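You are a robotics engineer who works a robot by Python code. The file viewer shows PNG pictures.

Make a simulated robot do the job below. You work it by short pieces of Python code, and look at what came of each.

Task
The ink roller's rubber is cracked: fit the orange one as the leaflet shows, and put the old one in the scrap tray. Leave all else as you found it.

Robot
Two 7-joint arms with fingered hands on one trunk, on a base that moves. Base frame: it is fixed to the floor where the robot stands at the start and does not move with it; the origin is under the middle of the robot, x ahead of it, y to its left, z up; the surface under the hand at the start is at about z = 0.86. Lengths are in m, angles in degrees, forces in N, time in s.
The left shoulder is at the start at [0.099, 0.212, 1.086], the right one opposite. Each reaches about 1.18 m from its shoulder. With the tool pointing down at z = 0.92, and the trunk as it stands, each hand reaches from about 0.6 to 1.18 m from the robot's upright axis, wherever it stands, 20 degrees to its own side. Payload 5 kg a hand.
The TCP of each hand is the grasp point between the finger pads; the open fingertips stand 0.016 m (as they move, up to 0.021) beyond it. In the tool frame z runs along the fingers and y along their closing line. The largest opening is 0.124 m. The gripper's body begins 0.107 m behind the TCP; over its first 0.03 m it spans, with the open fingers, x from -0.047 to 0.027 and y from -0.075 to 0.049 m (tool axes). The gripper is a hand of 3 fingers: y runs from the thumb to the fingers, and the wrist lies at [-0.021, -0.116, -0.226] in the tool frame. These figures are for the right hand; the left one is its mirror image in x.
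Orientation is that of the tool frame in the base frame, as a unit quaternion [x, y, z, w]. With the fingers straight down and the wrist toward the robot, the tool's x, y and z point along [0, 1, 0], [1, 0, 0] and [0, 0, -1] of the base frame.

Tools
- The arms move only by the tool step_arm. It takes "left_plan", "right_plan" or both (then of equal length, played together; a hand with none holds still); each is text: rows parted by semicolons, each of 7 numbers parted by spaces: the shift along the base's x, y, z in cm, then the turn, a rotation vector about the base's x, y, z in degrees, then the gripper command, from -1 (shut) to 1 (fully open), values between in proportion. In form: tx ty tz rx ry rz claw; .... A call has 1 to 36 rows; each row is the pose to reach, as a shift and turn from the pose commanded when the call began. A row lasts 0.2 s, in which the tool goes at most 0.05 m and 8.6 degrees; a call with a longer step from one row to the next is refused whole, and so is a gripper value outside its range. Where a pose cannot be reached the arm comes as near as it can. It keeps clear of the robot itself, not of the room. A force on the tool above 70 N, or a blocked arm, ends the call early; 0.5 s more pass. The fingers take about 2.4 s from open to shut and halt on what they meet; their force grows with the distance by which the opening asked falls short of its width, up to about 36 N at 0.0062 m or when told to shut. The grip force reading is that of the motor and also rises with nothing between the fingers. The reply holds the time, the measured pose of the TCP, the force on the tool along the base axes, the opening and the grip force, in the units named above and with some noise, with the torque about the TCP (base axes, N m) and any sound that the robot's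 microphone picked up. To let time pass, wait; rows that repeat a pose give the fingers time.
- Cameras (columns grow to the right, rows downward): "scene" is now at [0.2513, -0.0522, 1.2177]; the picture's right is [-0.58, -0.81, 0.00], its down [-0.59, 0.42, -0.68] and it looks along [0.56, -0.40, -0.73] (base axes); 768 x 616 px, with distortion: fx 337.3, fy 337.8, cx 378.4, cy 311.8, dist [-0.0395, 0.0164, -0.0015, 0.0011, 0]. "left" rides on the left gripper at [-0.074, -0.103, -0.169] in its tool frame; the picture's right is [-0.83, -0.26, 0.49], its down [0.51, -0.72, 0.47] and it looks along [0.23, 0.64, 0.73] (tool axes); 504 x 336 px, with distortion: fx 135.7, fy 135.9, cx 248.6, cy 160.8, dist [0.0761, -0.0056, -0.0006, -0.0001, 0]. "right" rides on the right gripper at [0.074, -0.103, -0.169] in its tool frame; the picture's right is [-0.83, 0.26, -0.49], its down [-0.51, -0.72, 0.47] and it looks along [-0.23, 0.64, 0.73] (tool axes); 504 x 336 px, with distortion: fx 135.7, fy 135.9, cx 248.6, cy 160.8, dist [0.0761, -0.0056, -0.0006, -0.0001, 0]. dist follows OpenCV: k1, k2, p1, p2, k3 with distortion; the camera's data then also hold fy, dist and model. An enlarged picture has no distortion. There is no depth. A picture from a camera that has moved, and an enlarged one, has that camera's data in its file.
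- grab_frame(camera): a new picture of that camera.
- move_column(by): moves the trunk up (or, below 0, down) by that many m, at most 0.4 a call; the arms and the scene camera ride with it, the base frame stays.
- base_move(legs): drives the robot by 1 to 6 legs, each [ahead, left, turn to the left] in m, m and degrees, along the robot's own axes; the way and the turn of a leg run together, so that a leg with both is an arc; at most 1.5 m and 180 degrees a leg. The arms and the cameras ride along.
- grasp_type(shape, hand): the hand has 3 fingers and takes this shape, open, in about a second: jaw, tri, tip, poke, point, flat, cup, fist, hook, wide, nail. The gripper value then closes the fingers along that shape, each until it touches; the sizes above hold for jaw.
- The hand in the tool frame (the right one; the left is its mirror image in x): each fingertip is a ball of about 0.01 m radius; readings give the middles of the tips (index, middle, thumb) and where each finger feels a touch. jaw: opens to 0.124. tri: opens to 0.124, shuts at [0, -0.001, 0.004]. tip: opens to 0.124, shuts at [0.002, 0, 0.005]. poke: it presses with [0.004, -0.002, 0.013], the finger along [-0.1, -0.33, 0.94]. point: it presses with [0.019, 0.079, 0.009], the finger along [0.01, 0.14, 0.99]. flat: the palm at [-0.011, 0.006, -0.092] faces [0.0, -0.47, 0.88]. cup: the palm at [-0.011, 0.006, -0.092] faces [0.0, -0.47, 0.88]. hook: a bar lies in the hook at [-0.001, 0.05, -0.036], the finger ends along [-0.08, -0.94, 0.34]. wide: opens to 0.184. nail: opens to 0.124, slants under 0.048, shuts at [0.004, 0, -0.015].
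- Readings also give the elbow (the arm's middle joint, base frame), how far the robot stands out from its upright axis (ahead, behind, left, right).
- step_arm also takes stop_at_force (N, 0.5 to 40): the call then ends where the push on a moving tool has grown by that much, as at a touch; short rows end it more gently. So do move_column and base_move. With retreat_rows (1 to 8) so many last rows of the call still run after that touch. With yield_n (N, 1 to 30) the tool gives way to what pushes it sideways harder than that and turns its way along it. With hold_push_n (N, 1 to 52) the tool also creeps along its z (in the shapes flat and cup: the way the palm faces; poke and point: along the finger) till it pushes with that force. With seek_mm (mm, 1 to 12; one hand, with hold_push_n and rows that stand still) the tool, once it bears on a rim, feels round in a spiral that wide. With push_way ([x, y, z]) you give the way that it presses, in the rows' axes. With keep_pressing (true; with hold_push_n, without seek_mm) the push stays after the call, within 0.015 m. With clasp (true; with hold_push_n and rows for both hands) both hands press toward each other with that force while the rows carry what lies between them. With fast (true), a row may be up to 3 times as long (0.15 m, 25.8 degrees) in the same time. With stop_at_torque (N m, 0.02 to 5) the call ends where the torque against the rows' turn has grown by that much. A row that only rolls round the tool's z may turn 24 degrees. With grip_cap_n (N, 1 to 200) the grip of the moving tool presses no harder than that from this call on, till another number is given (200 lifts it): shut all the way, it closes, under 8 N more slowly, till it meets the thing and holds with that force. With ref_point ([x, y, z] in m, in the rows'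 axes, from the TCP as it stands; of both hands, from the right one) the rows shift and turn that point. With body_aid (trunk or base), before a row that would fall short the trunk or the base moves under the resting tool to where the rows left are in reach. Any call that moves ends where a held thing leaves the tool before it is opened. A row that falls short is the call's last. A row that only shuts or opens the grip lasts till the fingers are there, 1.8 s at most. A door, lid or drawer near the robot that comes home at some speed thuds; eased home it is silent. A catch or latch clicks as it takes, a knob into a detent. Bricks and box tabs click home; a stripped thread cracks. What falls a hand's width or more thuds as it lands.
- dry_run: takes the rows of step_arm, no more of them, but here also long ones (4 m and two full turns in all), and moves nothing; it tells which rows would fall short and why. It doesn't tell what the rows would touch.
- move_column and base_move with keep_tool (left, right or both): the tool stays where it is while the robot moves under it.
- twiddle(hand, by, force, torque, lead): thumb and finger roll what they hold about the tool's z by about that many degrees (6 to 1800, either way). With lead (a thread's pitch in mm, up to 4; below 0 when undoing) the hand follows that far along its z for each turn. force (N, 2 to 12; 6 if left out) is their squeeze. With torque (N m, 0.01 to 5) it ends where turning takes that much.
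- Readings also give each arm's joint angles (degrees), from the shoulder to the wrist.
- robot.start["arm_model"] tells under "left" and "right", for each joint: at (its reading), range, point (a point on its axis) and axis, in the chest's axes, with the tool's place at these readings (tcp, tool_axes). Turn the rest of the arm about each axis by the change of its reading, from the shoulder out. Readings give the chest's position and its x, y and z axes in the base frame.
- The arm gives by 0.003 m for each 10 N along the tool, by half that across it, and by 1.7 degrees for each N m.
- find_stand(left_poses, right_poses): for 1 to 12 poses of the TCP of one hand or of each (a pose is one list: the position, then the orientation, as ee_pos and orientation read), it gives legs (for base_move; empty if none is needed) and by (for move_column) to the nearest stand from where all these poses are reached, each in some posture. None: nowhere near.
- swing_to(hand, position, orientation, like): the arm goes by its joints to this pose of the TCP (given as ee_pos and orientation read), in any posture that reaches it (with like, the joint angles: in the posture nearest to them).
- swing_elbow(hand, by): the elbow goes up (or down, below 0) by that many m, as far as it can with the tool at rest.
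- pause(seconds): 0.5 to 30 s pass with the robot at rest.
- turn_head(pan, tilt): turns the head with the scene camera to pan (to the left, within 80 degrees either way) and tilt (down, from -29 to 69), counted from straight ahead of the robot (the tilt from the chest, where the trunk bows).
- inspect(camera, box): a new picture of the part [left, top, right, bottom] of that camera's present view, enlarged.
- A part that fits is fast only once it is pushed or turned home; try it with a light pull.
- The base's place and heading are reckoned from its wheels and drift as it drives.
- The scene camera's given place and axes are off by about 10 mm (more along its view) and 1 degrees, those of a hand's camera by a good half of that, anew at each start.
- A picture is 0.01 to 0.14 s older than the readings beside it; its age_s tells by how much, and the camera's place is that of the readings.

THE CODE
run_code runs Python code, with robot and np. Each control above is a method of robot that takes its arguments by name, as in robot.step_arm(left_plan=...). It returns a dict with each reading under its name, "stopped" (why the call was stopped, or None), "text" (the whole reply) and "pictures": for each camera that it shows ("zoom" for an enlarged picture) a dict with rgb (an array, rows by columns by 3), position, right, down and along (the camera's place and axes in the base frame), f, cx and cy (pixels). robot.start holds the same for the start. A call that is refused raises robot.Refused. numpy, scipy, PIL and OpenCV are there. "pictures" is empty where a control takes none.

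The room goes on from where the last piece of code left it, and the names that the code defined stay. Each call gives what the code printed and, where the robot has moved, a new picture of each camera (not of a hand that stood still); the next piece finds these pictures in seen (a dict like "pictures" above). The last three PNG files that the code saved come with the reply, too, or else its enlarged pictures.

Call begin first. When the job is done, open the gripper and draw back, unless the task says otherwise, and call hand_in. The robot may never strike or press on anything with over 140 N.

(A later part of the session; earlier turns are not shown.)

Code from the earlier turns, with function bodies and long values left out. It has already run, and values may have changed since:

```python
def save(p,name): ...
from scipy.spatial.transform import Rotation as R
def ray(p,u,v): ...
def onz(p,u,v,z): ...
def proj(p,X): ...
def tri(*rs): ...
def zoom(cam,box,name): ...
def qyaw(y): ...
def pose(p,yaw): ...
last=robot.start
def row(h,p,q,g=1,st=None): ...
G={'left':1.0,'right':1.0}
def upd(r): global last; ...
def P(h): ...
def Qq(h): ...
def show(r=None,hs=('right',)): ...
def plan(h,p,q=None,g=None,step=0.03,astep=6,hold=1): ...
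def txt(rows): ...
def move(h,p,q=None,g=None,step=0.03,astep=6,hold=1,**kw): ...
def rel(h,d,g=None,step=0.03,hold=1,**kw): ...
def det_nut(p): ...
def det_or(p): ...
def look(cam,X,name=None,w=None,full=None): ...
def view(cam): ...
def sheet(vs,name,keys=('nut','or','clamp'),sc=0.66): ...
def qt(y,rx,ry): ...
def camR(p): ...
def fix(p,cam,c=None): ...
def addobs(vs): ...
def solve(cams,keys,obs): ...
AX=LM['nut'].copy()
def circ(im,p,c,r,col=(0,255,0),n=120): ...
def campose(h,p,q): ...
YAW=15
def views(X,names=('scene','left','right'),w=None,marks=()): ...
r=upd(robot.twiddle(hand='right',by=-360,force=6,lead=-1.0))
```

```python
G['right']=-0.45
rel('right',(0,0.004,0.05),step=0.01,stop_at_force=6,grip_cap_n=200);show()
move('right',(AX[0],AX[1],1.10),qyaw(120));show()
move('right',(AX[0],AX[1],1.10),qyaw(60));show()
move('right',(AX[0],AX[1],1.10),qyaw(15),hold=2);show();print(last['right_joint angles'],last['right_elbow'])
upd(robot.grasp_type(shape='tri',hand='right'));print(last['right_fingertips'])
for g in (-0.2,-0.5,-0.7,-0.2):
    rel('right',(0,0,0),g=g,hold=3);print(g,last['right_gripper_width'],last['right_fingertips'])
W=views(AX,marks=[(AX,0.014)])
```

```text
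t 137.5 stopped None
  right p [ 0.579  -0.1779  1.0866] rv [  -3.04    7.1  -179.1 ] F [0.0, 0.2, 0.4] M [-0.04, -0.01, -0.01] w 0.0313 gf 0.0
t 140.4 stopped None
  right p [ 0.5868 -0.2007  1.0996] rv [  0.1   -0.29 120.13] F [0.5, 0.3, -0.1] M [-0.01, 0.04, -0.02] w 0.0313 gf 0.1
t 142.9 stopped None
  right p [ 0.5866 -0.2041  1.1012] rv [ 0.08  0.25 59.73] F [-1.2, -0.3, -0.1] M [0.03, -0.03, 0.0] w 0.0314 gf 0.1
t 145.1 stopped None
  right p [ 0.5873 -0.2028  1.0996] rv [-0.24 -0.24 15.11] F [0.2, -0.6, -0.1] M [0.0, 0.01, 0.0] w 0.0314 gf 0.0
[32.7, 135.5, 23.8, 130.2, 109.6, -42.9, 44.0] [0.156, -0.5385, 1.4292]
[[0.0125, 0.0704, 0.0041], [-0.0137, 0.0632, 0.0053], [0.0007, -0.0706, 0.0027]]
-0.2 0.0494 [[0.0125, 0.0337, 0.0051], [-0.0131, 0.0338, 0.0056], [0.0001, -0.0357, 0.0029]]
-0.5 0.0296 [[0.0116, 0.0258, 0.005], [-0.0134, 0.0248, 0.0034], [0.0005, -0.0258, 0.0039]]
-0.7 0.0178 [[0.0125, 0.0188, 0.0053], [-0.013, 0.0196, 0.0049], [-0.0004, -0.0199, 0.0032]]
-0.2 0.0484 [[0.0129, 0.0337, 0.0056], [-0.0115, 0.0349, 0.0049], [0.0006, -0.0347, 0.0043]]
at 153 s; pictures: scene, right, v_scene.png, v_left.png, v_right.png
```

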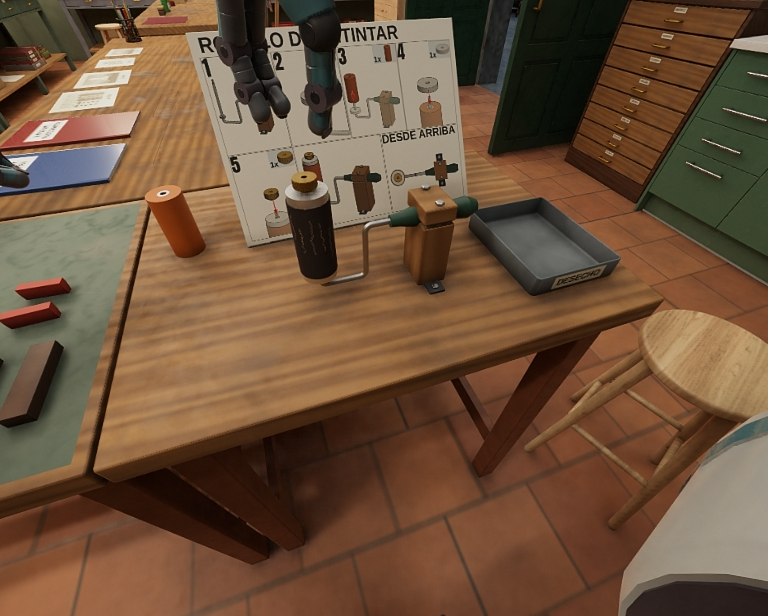

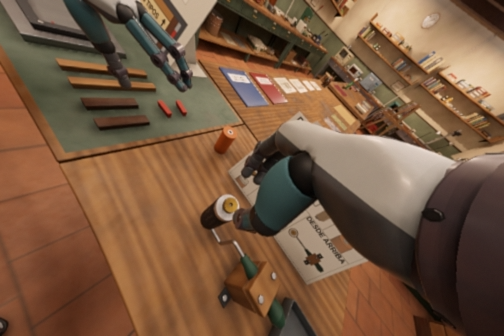

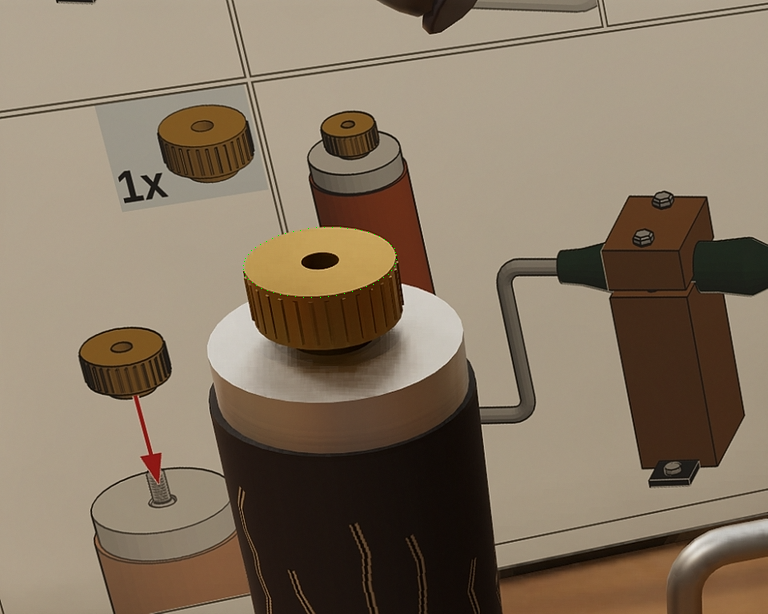

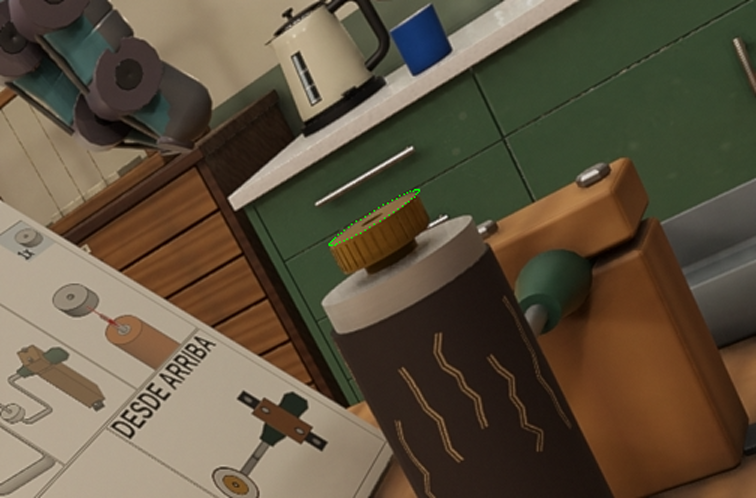

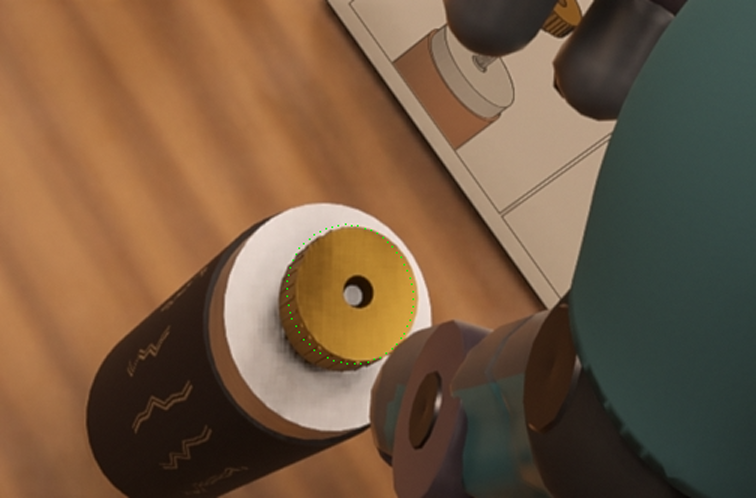

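```python
CMD={}
def sync(h): CMD[h]=[P(h).copy(),Qq(h)]
upd(robot.pause(seconds=1.0));sync('right');sync('left')
def go(h,p=None,q=None,g=None,step=0.03,astep=6,hold=1,**kw):
    p0,q0=CMD[h]
    d=np.zeros(3) if p is None else np.array(p)-p0
    rv=np.zeros(3) if q is None else (q*q0.inv()).as_rotvec(degrees=True)
    n=int(max(1,np.ceil(np.linalg.norm(d)/step-1e-6),np.ceil(np.linalg.norm(rv)/astep-1e-6)))
    if g is not None: G[h]=g
    rows=[[*(d*100*i/n),*(rv*i/n),G[h]] for i in range(1,n+1)]
    rows+=[rows[-1]]*hold
    r=upd(robot.step_arm(**{h+'_plan':txt(rows)},**kw))
    if r['stopped'] or 'hold_push_n' in kw or 'yield_n' in kw:
        if r['stopped']: print('STOP',r['stopped'])
        sync(h)
    else: CMD[h]=[p0+d,R.from_rotvec(rv,degrees=True)*q0]
    return r
def gorel(h,d,**kw): return go(h,CMD[h][0]+np.array(d),**kw)
def err(h='right'): return np.round((P(h)-CMD[h][0])*1000,1),np.round((Qq(h)*CMD[h][1].inv()).as_rotvec(degrees=True),2)
for y in (0,-20,10,40,70,100,70,40,10,-20):
    go('right',(AX[0],AX[1],1.075),qyaw(y),hold=1);print(y,last['t'],err(),last['right_joint angles'],last['right_elbow'])
```

```text
0 155.5 (array([-0.5,  0.5, -1.6]), array([-0.  , -0.  ,  0.16])) [28.3, 135.3, 28.6, 133.4, 97.2, -51.3, 69.3] [0.1813, -0.5353, 1.424]
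-20 156.9 (array([-0.8, -0.8, -0.3]), array([ 0.09,  0.07, -0.2 ])) [20.7, 135.2, 39.0, 133.3, 93.6, -68.6, 92.3] [0.2242, -0.5341, 1.4147]
10 158.5 (array([-0.6,  2.1, -1.3]), array([-0.32, -0.03,  0.07])) [18.7, 123.6, 41.2, 132.7, 95.1, -58.9, 58.1] [0.2119, -0.5957, 1.3409]
40 160.1 (array([-1.1,  0.3,  0.3]), array([0. , 0. , 0.2])) [12.2, 116.6, 46.2, 127.3, 111.0, -53.8, 16.1] [0.2193, -0.6254, 1.283]
70 161.5 (array([-0.3, -0.2, -0.3]), array([ 0.21, -0.15,  0.3 ])) [1.5, 115.8, 54.5, 119.4, 131.3, -58.9, -25.3] [0.2545, -0.6294, 1.2574]
100 163.0 (array([-2.2,  0.9,  0.1]), array([-0.02,  0.23,  0.33])) [-8.0, 120.4, 61.4, 111.1, 145.0, -72.3, -57.6] [0.303, -0.6087, 1.2589]
70 164.5 (array([-1.8,  0.7,  0.6]), array([-0.15, -0.21, -0.39])) [2.4, 116.3, 53.6, 119.6, 131.1, -58.6, -24.7] [0.2531, -0.6275, 1.2603]
40 165.9 (array([-0.9, -0. , -0.5]), array([-0.01,  0.26, -0.16])) [12.2, 116.9, 45.8, 127.3, 110.9, -53.5, 16.5] [0.221, -0.6294, 1.2881]
10 167.5 (array([ 0.4,  0.1, -1. ]), array([ 0.25, -0.06, -0.34])) [19.6, 124.1, 39.8, 132.8, 95.2, -57.9, 58.5] [0.21, -0.5934, 1.346]
-20 169.2 (array([-0.6, -0.7,  0.8]), array([ 0.09,  0.07, -0.04])) [21.8, 136.1, 37.7, 133.2, 94.2, -67.4, 91.9] [0.2176, -0.5286, 1.4224]
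at 169 s; pictures: scene, right
```

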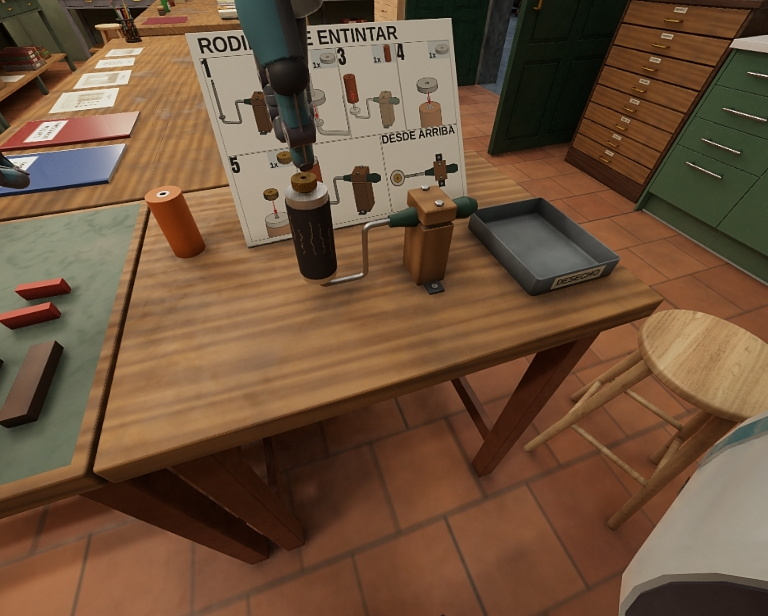

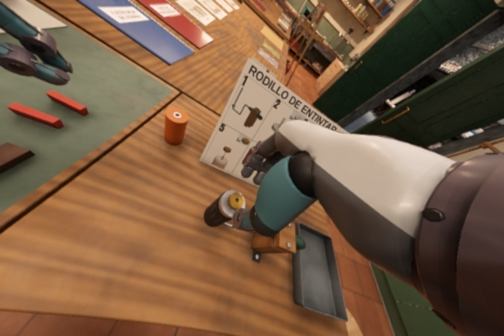

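```python
import time
t0=time.time()
CMD['right'][0]=CMD['right'][0]+np.array([-0.0008,0.0003,-0.0003])
OFF=np.array([0,0.0018,0])   # held thing's axis in tool frame
AXY=AX[:2].copy()
def at(z,yaw,xy=None,off=None):
    xy=AXY if xy is None else xy; off=OFF if off is None else off
    q=qyaw(yaw);o=q.apply(off)
    return np.array([xy[0]-o[0],xy[1]-o[1],z]),q
def turn(h,y0,y1,z0,z1,g=None,astep=6,hold=1,**kw):
    p0,q0=CMD[h];n=int(np.ceil(abs(y1-y0)/astep))
    if g is not None: G[h]=g
    rows=[]
    for i in range(1,n+1):
        p,q=at(z0+(z1-z0)*i/n,y0+(y1-y0)*i/n)
        rows.append([*((p-p0)*100),*(q*q0.inv()).as_rotvec(degrees=True),G[h]])
    rows+=[rows[-1]]*hold
    r=upd(robot.step_arm(**{h+'_plan':txt(rows)},**kw))
    if r['stopped']: print('STOP',r['stopped']);sync(h)
    else: CMD[h]=[p,q]
    return r
def info(tag='',h='right'):
    print(tag,'t',last['t'],'p',P(h),'e',err(h)[0],'F',last.get(h+'_mean force',last[h+'_contact_force']),'M',last[h+'_moment'],'w',last[h+'_gripper_width'],'gf',last[h+'_grasp_force'],[ (k,last[k]) for k in last if 'sound' in k or 'hear' in k])
Z=1.0365
go('right',*at(1.05,-15),g=-0.25,step=0.01,hold=2);info()
go('right',*at(Z,-15),step=0.004,hold=2);info()
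go('right',g=-1,hold=5,grip_cap_n=12);info();print(last['right_fingertips'],last.get('right_touch'))
for y in (-15,15,45,75):
    turn('right',y,y+30,Z,Z+0.0001,hold=2);Z+=0.0001;info(y+30);print(last['right_fingertips'],last.get('right_touch'))
W=views(AX,marks=[(AX,0.014)])
print(time.time()-t0)
```

```text
 t 170.2 p [ 0.5851 -0.2034  1.0498] e [ 0.4 -1.3 -0.2] F [-0.12, 0.12, -0.64] M [0.02, 0.01, -0.01] w 0.0475 gf 0.0 []
 t 171.5 p [ 0.5861 -0.2022  1.0365] e [ 1.4 -0.1  0. ] F [-0.34, -0.05, -0.54] M [0.02, -0.01, -0.01] w 0.0475 gf 0.1 []
 t 173.9 p [ 0.5864 -0.2021  1.0363] e [ 1.7 -0.  -0.2] F [0.61, 0.05, 0.37] M [0.01, -0.04, 0.01] w 0.0178 gf 12.7 []
[[0.0118, 0.0166, 0.0047], [-0.0124, 0.0164, 0.0048], [-0.0003, -0.0206, 0.0034]] [[0.0091, 0.0104, 0.0052], [-0.0084, 0.0109, 0.0051], [-0.0001, -0.0127, 0.0024]]
15 t 175.6 p [ 0.5862 -0.2041  1.0365] e [ 1.5 -1.1 -0.1] F [1.19, -1.94, 0.67] M [0.04, -0.04, -0.22] w 0.0163 gf 11.9 []
[[0.0126, 0.0188, 0.0043], [-0.0136, 0.0155, 0.0041], [0.0036, -0.0194, 0.0029]] [[0.0074, 0.013, 0.0066], [-0.0069, 0.0103, 0.0036], [0.0025, -0.011, 0.0023]]
45 t 177.1 p [ 0.5861 -0.2027  1.0368] e [1.  1.1 0.1] F [-1.26, 3.47, 0.13] M [0.04, -0.01, 0.0] w 0.0174 gf 12.3 []
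[[0.0134, 0.0155, 0.0047], [-0.0134, 0.0163, 0.006], [-0.004, -0.0187, 0.0037]] [[0.0082, 0.0121, 0.0045], [-0.008, 0.0108, 0.0048], [-0.0022, -0.011, 0.0028]]
75 t 178.7 p [ 0.5866 -0.2052  1.0367] e [ 0.7 -0.9 -0.1] F [0.9, 1.64, -0.12] M [0.07, -0.03, -0.06] w 0.0176 gf 12.3 []
[[0.0134, 0.0155, 0.0047], [-0.013, 0.0158, 0.0042], [-0.0008, -0.0205, 0.003]] [[0.0085, 0.0113, 0.005], [-0.0085, 0.0114, 0.0033], [-0.0003, -0.0108, 0.0029]]
105 t 180.2 p [ 0.5872 -0.2033  1.0378] e [0.3 1.  0.9] F [-0.38, 1.79, -0.49] M [0.04, 0.0, 0.0] w 0.018 gf 12.0 []
[[0.0129, 0.0165, 0.005], [-0.0137, 0.0163, 0.0043], [0.0008, -0.0195, 0.0028]] [[0.0084, 0.0122, 0.0055], [-0.007, 0.0103, 0.0049], [-0.0002, -0.011, 0.0036]]
27.781545639038086
at 180 s; pictures: scene, right, v_scene.png, v_left.png, v_right.png
```

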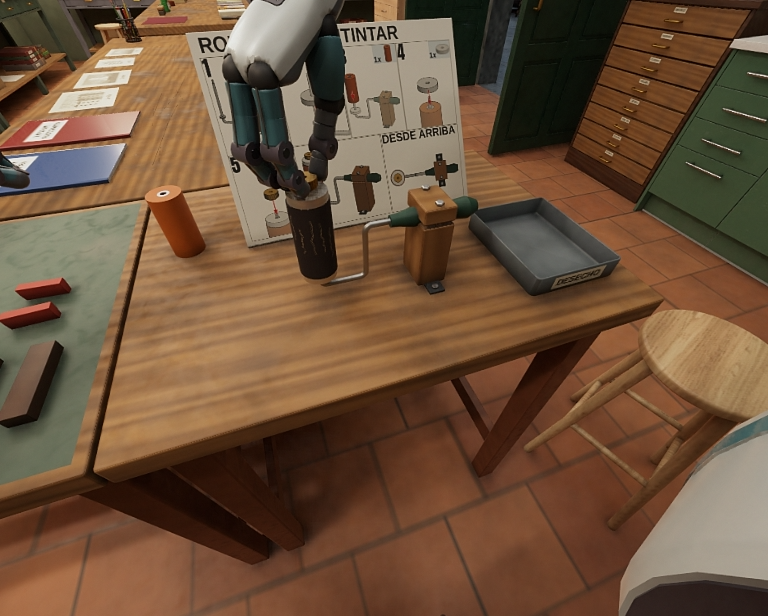

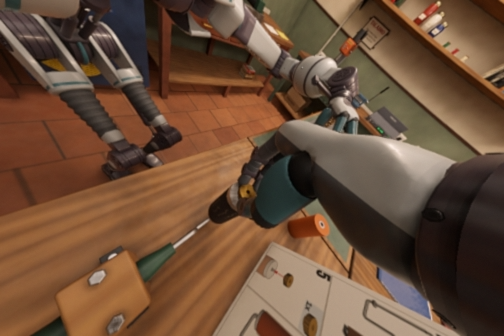

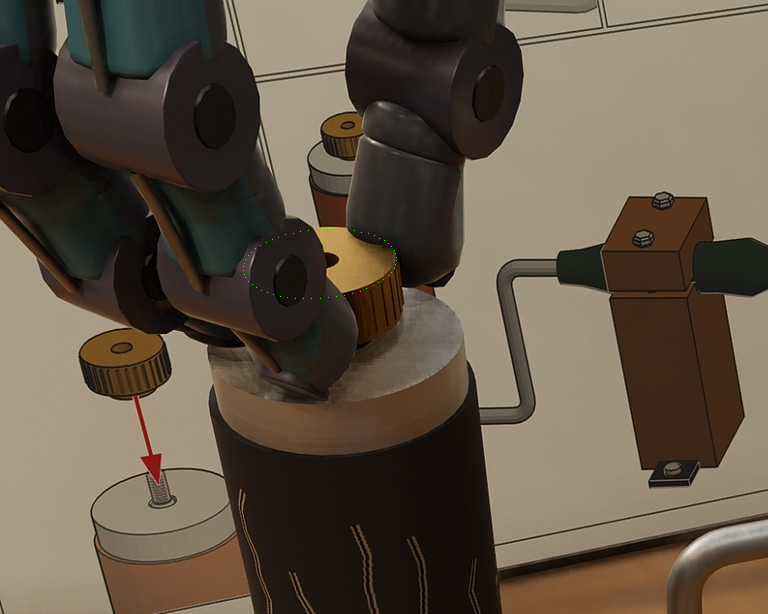

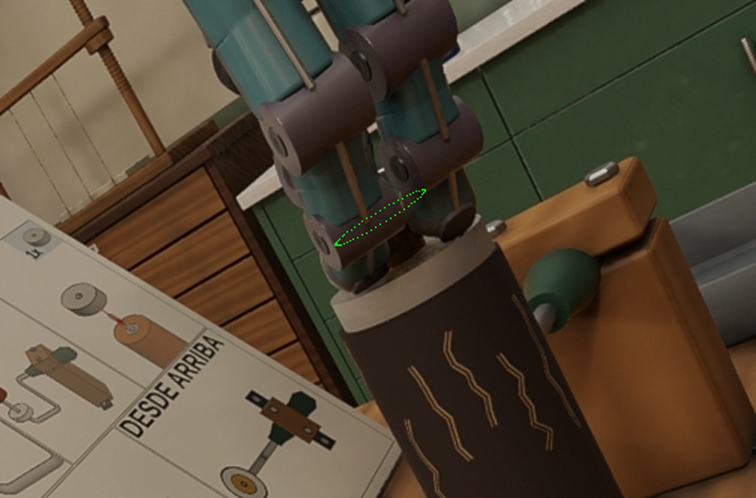

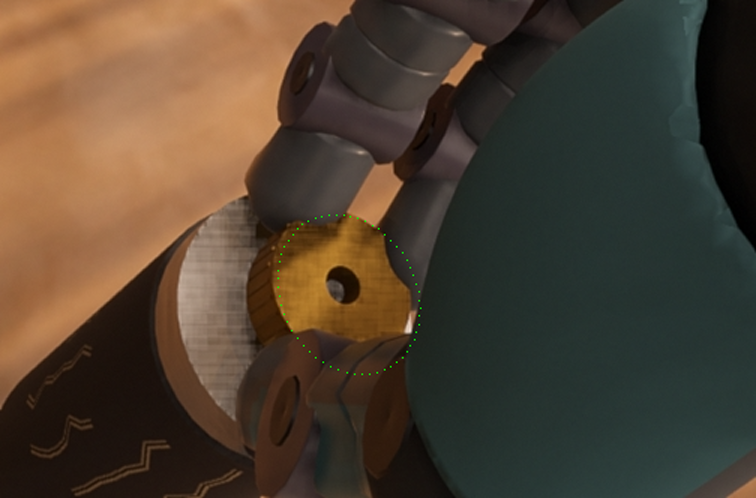

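```python
CMD['right'][0]=CMD['right'][0]+np.array([0.0005,0,0])
def nut_z(cam='scene',z0=None):
    p=fix(look(cam,[AX[0],AX[1],z0 or Z]),cam);e=det_nut(p)
    if e is None: return None
    o,d=ray(p,*e[0]);t=((AX[:2]-o[:2])@d[:2])/(d[:2]@d[:2]);X=o+t*d
    return X
def back(y0,y1,z):
    go('right',g=-0.3,hold=1,grip_cap_n=8)
    if last['right_gripper_width']<0.036: go('right',hold=3)
    turn('right',y0,y1,CMD['right'][0][2],z,astep=8,hold=2)
def close(cap=8):
    go('right',g=-1,hold=1,grip_cap_n=cap)
    for i in range(4):
        if last['right_grasp_force']>cap*0.8: break
        go('right',hold=2)
def maxF(): return np.linalg.norm(last.get('right_mean force',last['right_contact_force']))
ROT=120
for k in range(3):
    back(105,-15,Z);info('back')
    close();info('closed')
    turn('right',-15,105,Z,Z+0.00035,hold=2);Z+=0.00035;ROT+=120;info('turned')
    if last['stopped'] or maxF()>10: break
back(105,45,Z);print(nut_z())
W=views(AX,marks=[(AX,0.014)])
```

```text
back t 185.5 p [ 0.5847 -0.2028  1.0367] e [ 0.  -0.7 -0.2] F [0.01, -0.09, -0.15] M [0.01, 0.0, -0.01] w 0.0423 gf 0.1 []
closed t 187.4 p [ 0.5836 -0.2032  1.0362] e [-1.1 -1.1 -0.7] F [-0.2, 0.2, 0.06] M [0.02, 0.01, -0.02] w 0.0173 gf 6.5 []
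turned t 191.9 p [ 0.5872 -0.2039  1.0364] e [ 0.3  0.4 -0.9] F [2.45, -0.56, 0.42] M [0.02, -0.04, -0.07] w 0.0179 gf 8.8 []
back t 197.4 p [ 0.5835 -0.2025  1.0381] e [-1.2 -0.4  0.9] F [0.07, -0.29, 0.21] M [0.02, -0.01, 0.0] w 0.0418 gf 0.1 []
closed t 199.9 p [ 0.5836 -0.202   1.0378] e [-1.1  0.1  0.6] F [-0.33, 0.08, 0.89] M [-0.03, -0.05, -0.01] w 0.0145 gf 7.6 []
turned t 204.4 p [ 0.5876 -0.2041  1.0375] e [ 0.7  0.2 -0.1] F [0.85, 0.04, 0.29] M [0.03, -0.02, -0.07] w 0.0145 gf 7.7 []
back t 210.0 p [ 0.5844 -0.201   1.0378] e [-0.3  1.1  0.2] F [-0.06, -0.22, 0.02] M [-0.01, 0.0, -0.01] w 0.0432 gf 0.0 []
closed t 212.6 p [ 0.5842 -0.2015  1.0376] e [-0.5  0.6  0. ] F [-0.9, 0.71, 0.24] M [0.04, 0.0, -0.06] w 0.018 gf 7.6 []
turned t 217.3 p [ 0.5869 -0.2033  1.038 ] e [0. 1. 0.] F [0.15, -0.21, 0.64] M [0.03, 0.0, -0.03] w 0.0172 gf 5.8 []
[ 0.5864 -0.2025  1.0355]
at 221 s; pictures: scene, right, v_scene.png, v_left.png, v_right.png
```

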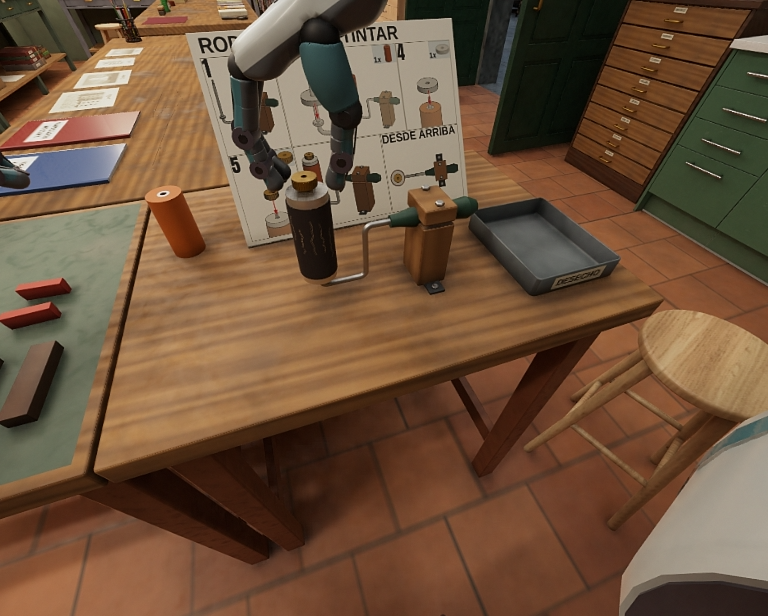

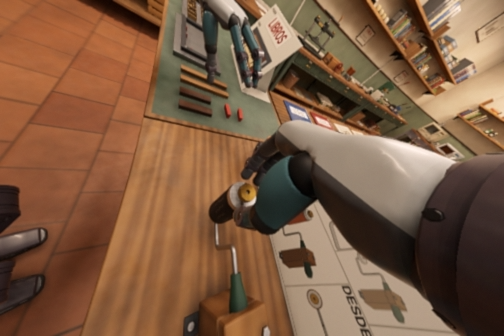

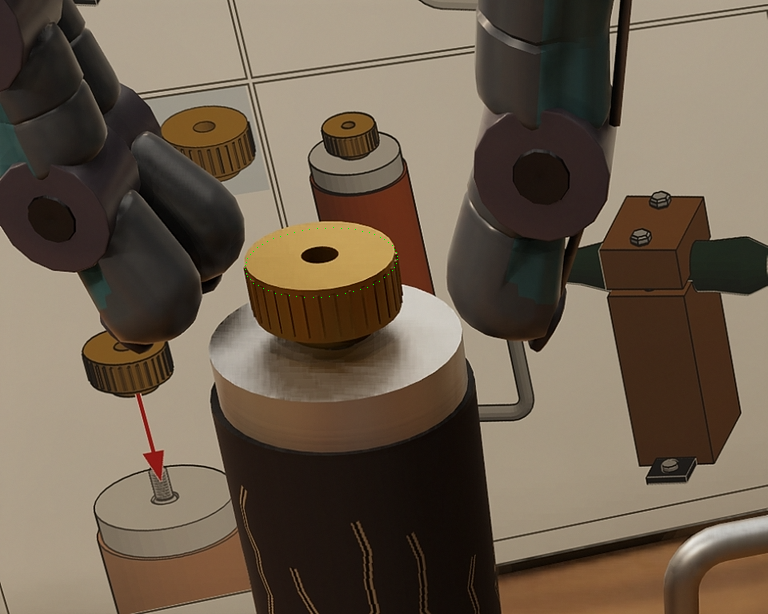

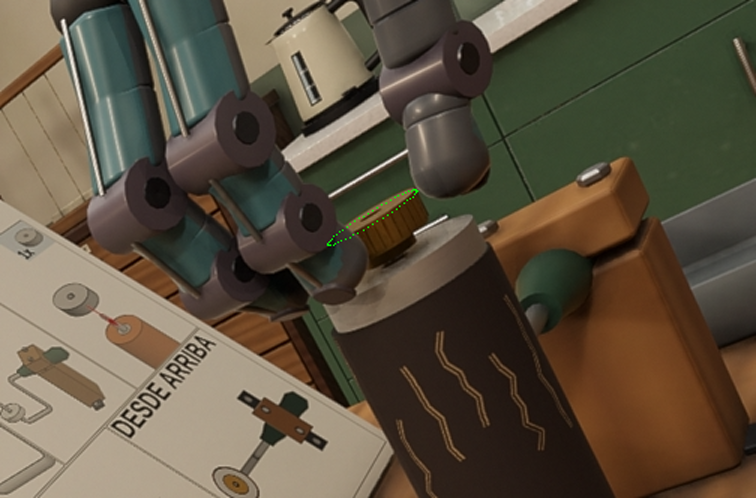

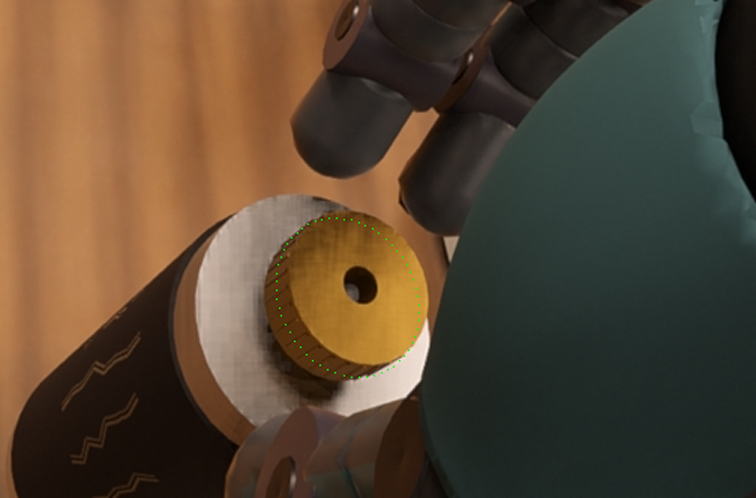

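```python
def pull(d=0.003):
    gorel('right',(0,0,d),step=0.0015,hold=4);f=last['right_mean force'][2]
    return f
turn('right',45,-15,Z,Z,astep=8,hold=2)
def unscrew(n):
    global Z,ROT
    for k in range(n):
        close()
        turn('right',-15,105,Z,Z+0.00033,hold=3);Z+=0.00033;ROT+=120;f0=last['right_mean force'][2]
        if last['stopped'] or maxF()>10: info('odd');return False
        f=pull();info(f'{ROT} f0 {f0} pull')
        if f>-1.2: print('maybe free');return True
        gorel('right',(0,0,-0.003),step=0.0015,hold=1)
        back(105,-15,Z)
    return False
fr=unscrew(5)
W=views([AX[0],AX[1],Z],marks=[(AX,0.014)])
```

```text
600 f0 0.17 pull t 231.2 p [ 0.5864 -0.2029  1.039 ] e [-0.5  1.4 -2.3] F [1.4, 3.08, -5.11] M [0.03, -0.03, -0.01] w 0.0162 gf 8.4 []
720 f0 0.02 pull t 247.9 p [ 0.5874 -0.2037  1.0396] e [ 0.5  0.6 -2. ] F [-1.17, 1.62, -5.25] M [0.0, -0.05, 0.01] w 0.0177 gf 7.3 []
840 f0 0.68 pull t 262.0 p [ 0.5877 -0.2037  1.0387] e [ 0.8  0.6 -3.2] F [1.14, 2.97, -4.12] M [0.05, 0.01, -0.05] w 0.0178 gf 8.1 []
960 f0 -0.05 pull t 276.8 p [ 0.5866 -0.2051  1.0415] e [-0.3 -0.8 -0.8] F [1.92, 2.78, -3.99] M [0.02, -0.04, 0.0] w 0.0184 gf 8.1 []
1080 f0 -0.39 pull t 293.8 p [ 0.5876 -0.2037  1.0391] e [ 0.7  0.6 -3.5] F [0.85, 1.51, -3.59] M [0.0, 0.0, -0.04] w 0.0172 gf 7.9 []
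at 300 s; pictures: scene, right, v_scene.png, v_left.png, v_right.png
```

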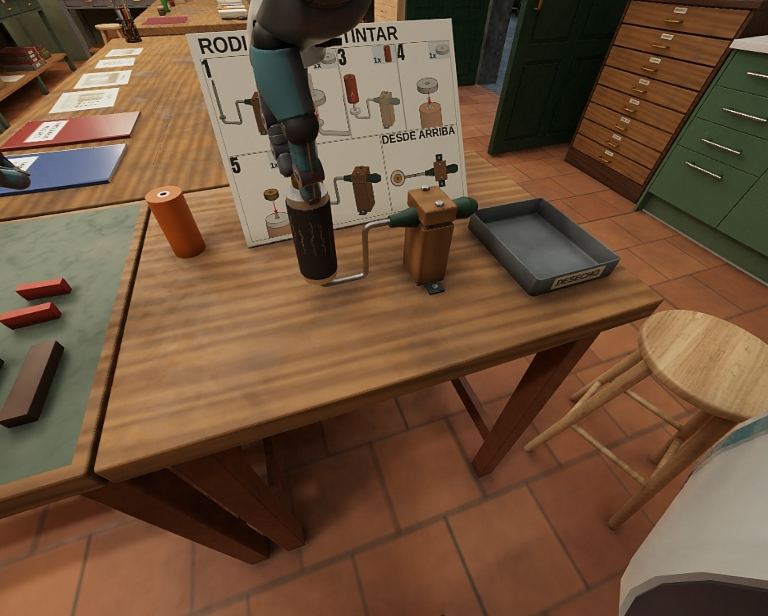

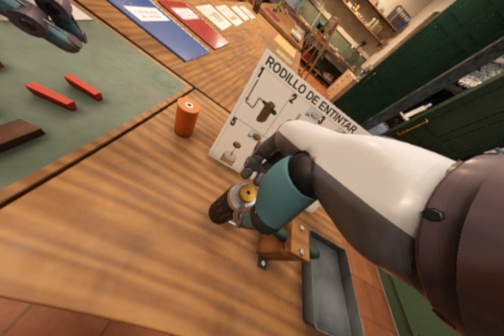

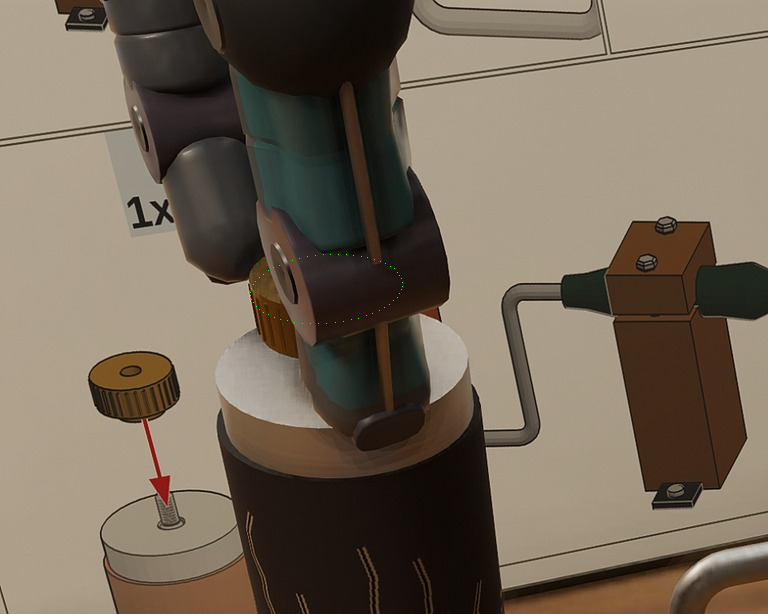

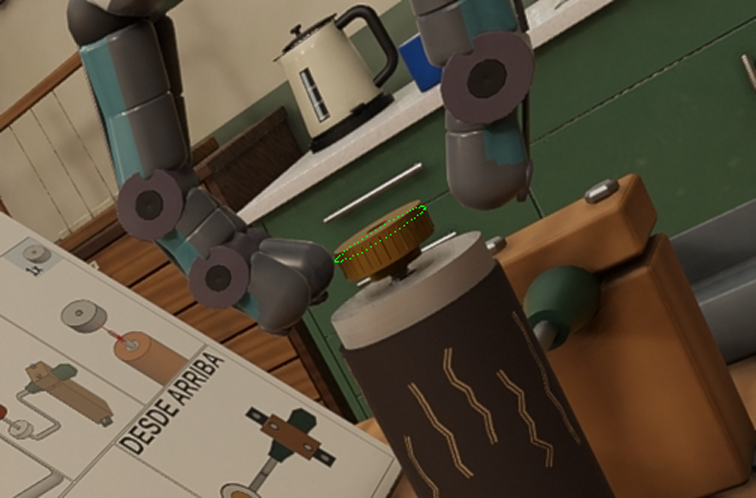

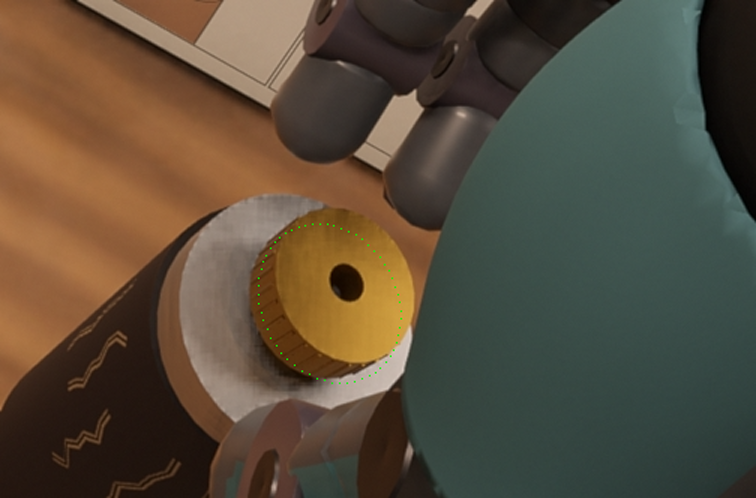

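```python
Z-=0.002
go('right',*at(Z,-15),hold=2)
fr=unscrew(8);print(fr,Z,ROT)
W=views([AX[0],AX[1],Z],marks=[(AX,0.014)])
```

```text
1200 f0 -0.2 pull t 308.2 p [ 0.5861 -0.2043  1.0379] e [-0.8  0.  -3. ] F [1.38, 2.97, -4.02] M [-0.01, 0.02, -0.01] w 0.0185 gf 8.6 []
1320 f0 -0.23 pull t 325.9 p [ 0.5861 -0.2031  1.0392] e [-0.8  1.2 -2.1] F [-0.75, 1.21, -3.47] M [-0.04, 0.01, -0.02] w 0.0165 gf 7.5 []
1440 f0 -0.01 pull t 340.0 p [ 0.5869 -0.2039  1.0397] e [ 0.   0.4 -1.9] F [0.59, 3.63, -4.32] M [0.05, -0.01, -0.02] w 0.0167 gf 7.9 []
1560 f0 -0.07 pull t 357.0 p [ 0.5875 -0.2039  1.0418] e [ 0.6  0.4 -0.1] F [0.36, 0.81, -0.35] M [0.04, 0.0, 0.02] w 0.0174 gf 5.7 []
maybe free
True 1.0389199999999996 1560
at 357 s; pictures: scene, right, v_scene.png, v_left.png, v_right.png
```

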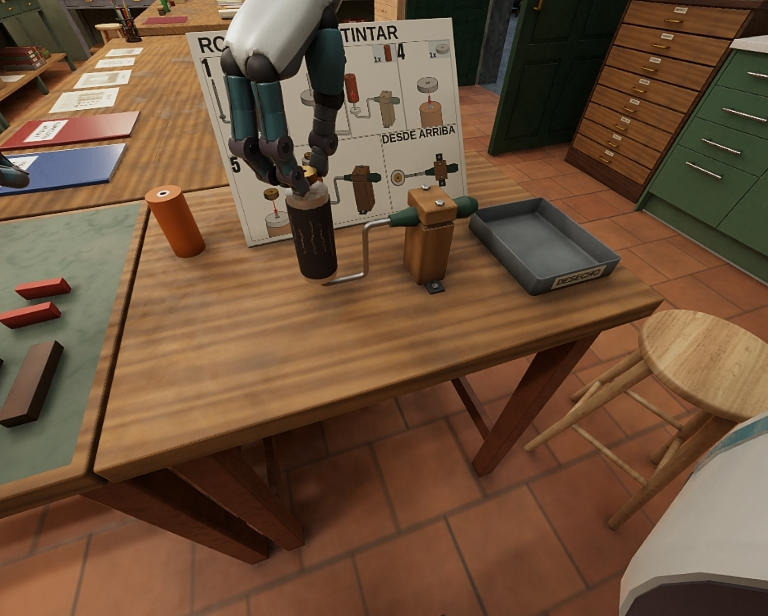

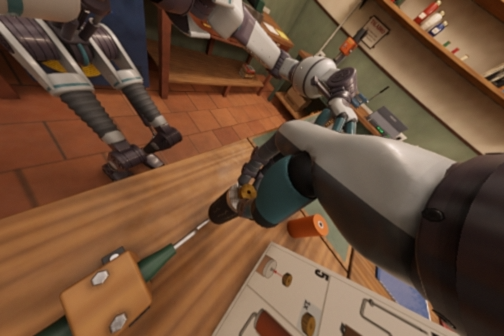

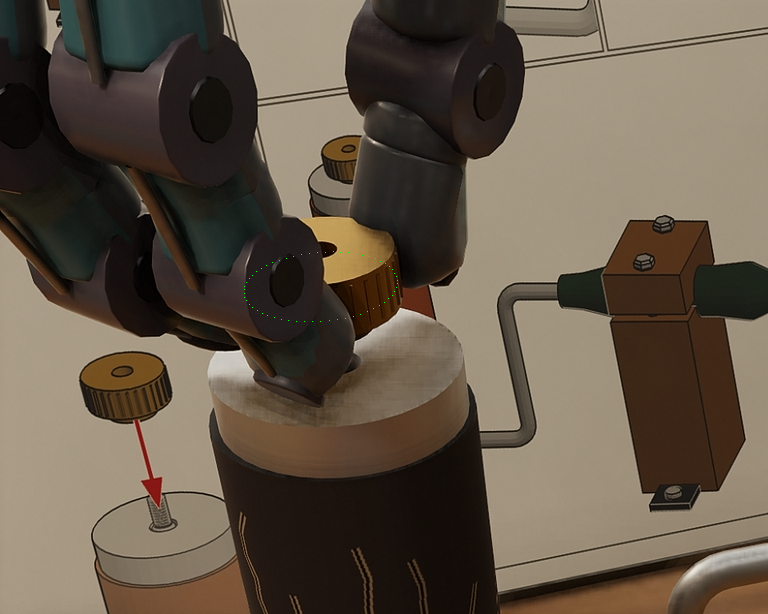

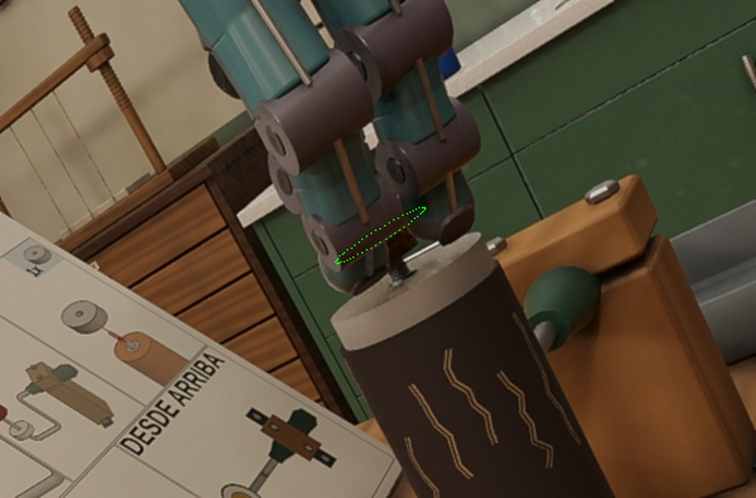

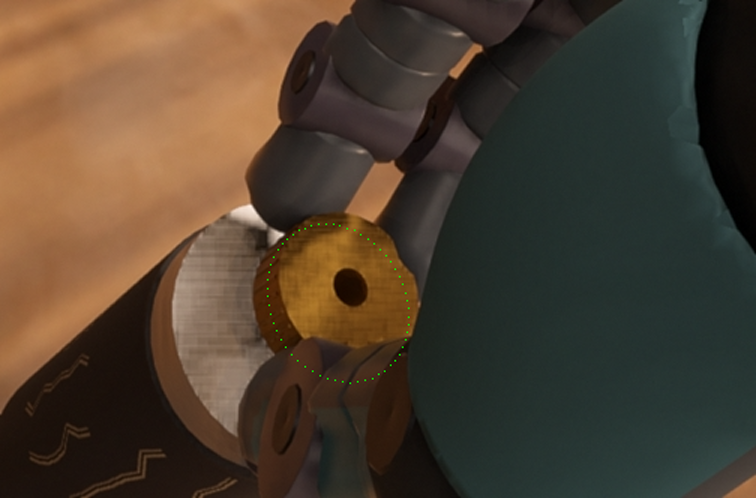

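```python
ZFREE=Z
go('right',g=-1,hold=2,grip_cap_n=8)
gorel('right',(0,0,0.008),step=0.002,hold=3);info()
if last['right_mean force'][2]>-2:
    gorel('right',(0,0,0.02),step=0.004,hold=3);info()
    z=CMD['right'][0][2]
    turn('right',105,20,z,z+0.01,hold=2);info()
print(last['right_fingertips'],last.get('right_touch'))
W=views([AX[0],AX[1],1.05],marks=[(AX,0.014)])
```

```text
t 359.2 p [ 0.5864 -0.2035  1.0502] e [-0.5  0.8  0.3] F [0.37, -0.18, -0.16] M [-0.01, 0.0, 0.02] w 0.0167 gf 5.6 []
 t 360.9 p [ 0.586  -0.2044  1.0702] e [-0.9 -0.1  0.3] F [0.34, -0.08, -0.68] M [0.03, 0.0, 0.01] w 0.0167 gf 5.5 []
 t 364.6 p [ 0.5841 -0.2032  1.0797] e [-0.6 -0.  -0.2] F [0.39, -0.14, -0.18] M [-0.01, 0.03, 0.01] w 0.0167 gf 5.5 []
[[0.0136, 0.0175, 0.0062], [-0.0131, 0.0177, 0.0038], [-0.0002, -0.0206, 0.0028]] [[0.0066, 0.0124, 0.0053], [-0.0085, 0.0108, 0.0036], [0.0017, -0.0116, 0.004]]
at 365 s; pictures: scene, right, v_scene.png, v_left.png, v_right.png
```

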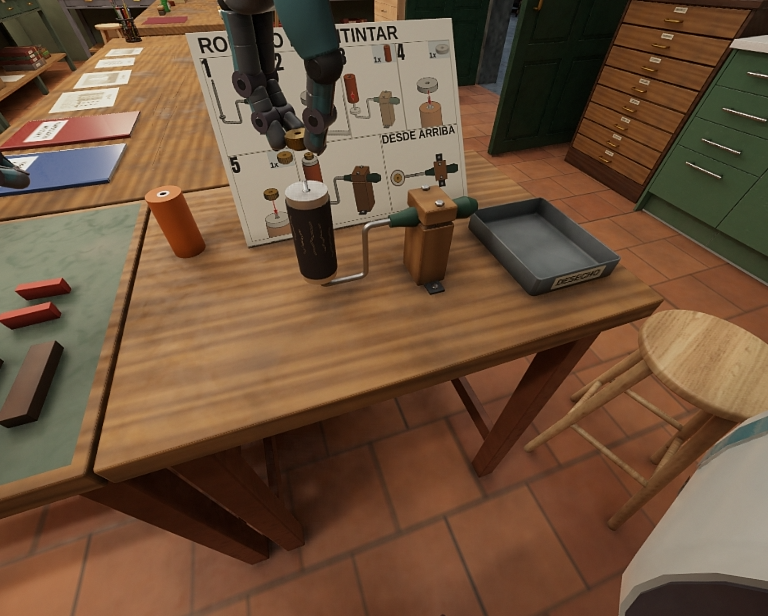

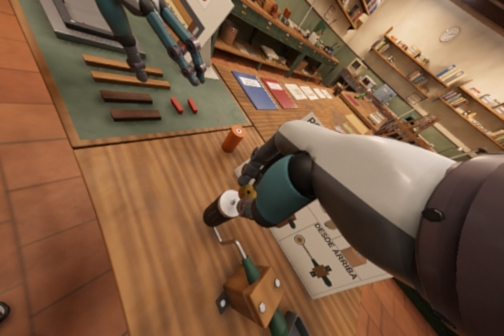

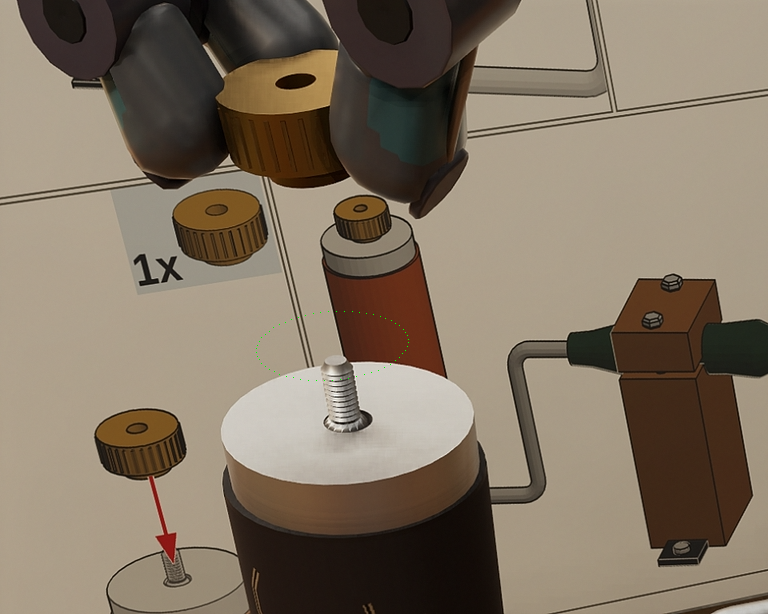

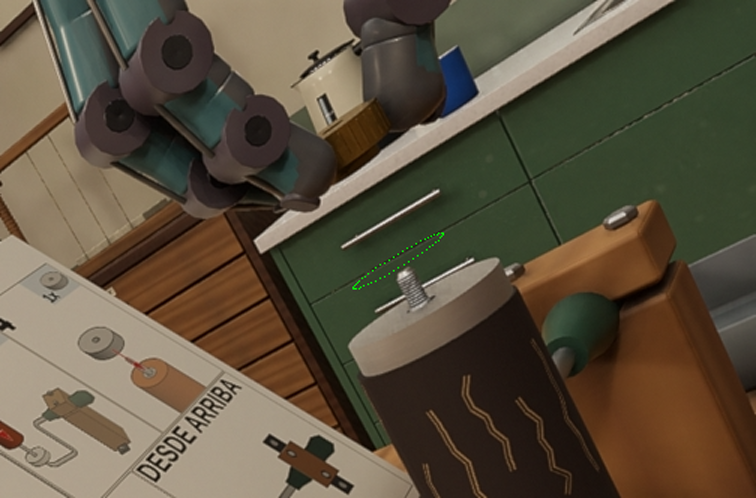

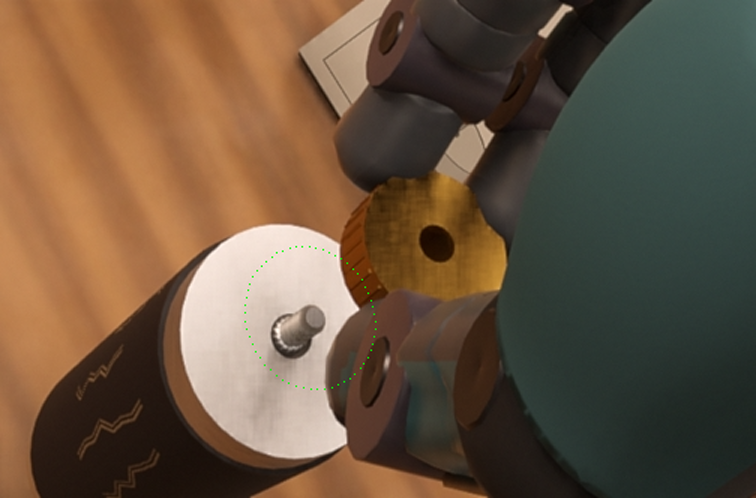

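```python
TIP,e=tri(ray(W['scene'],335,359),ray(W['left'],404/1.5,268/1.5),ray(W['right'],313/1.5,317/1.5));print('tip',TIP,e)
Xn,e=tri(ray(W['scene'],295,81),ray(W['right'],436/1.5,243/1.5));print('nut in hand',Xn,e,Qq('right').inv().apply(Xn-P('right')))
fs=fix(robot.grab_frame(camera='scene')['pictures']['scene'],'scene')
for uv in [(98,472),(148,205),(660,302)]: print(onz(fs,*uv,0.86))
NUTXY=np.array([0.575,-0.015]);WXY=np.array([0.625,-0.095])
print(proj(fs,[*NUTXY,0.86]),proj(fs,[*WXY,0.86]))
go('right',*at(1.08,20,NUTXY),step=0.02);info()
go('right',*at(0.895,20,NUTXY),step=0.02,hold=3);info()
W=views([*NUTXY,0.87])
```

```text
tip [ 0.5866 -0.2031  1.0315] [0.0003, 0.0011, 0.0012]
nut in hand [ 0.5882 -0.2046  1.0793] [0.0001, 0.0001] [-0.0027  0.0034  0.0004]
[0.4934 0.1031 0.86  ]
[ 1.011 -0.042  0.86 ]
[ 0.2805 -0.592   0.86  ]
[195.3095 358.4637] [242.3007 307.5254]
 t 367.3 p [ 0.5715 -0.0178  1.0796] e [-1.8 -2.2 -0.4] F [0.5, -0.6, 0.5] M [0.02, 0.0, -0.04] w 0.0178 gf 5.8 []
 t 369.9 p [ 0.5709 -0.0151  0.8962] e [-2.4  0.5  1.2] F [-0.02, 0.11, -0.9] M [0.01, 0.0, -0.01] w 0.0178 gf 5.5 []
at 370 s; pictures: scene, right, v_scene.png, v_left.png, v_right.png
```

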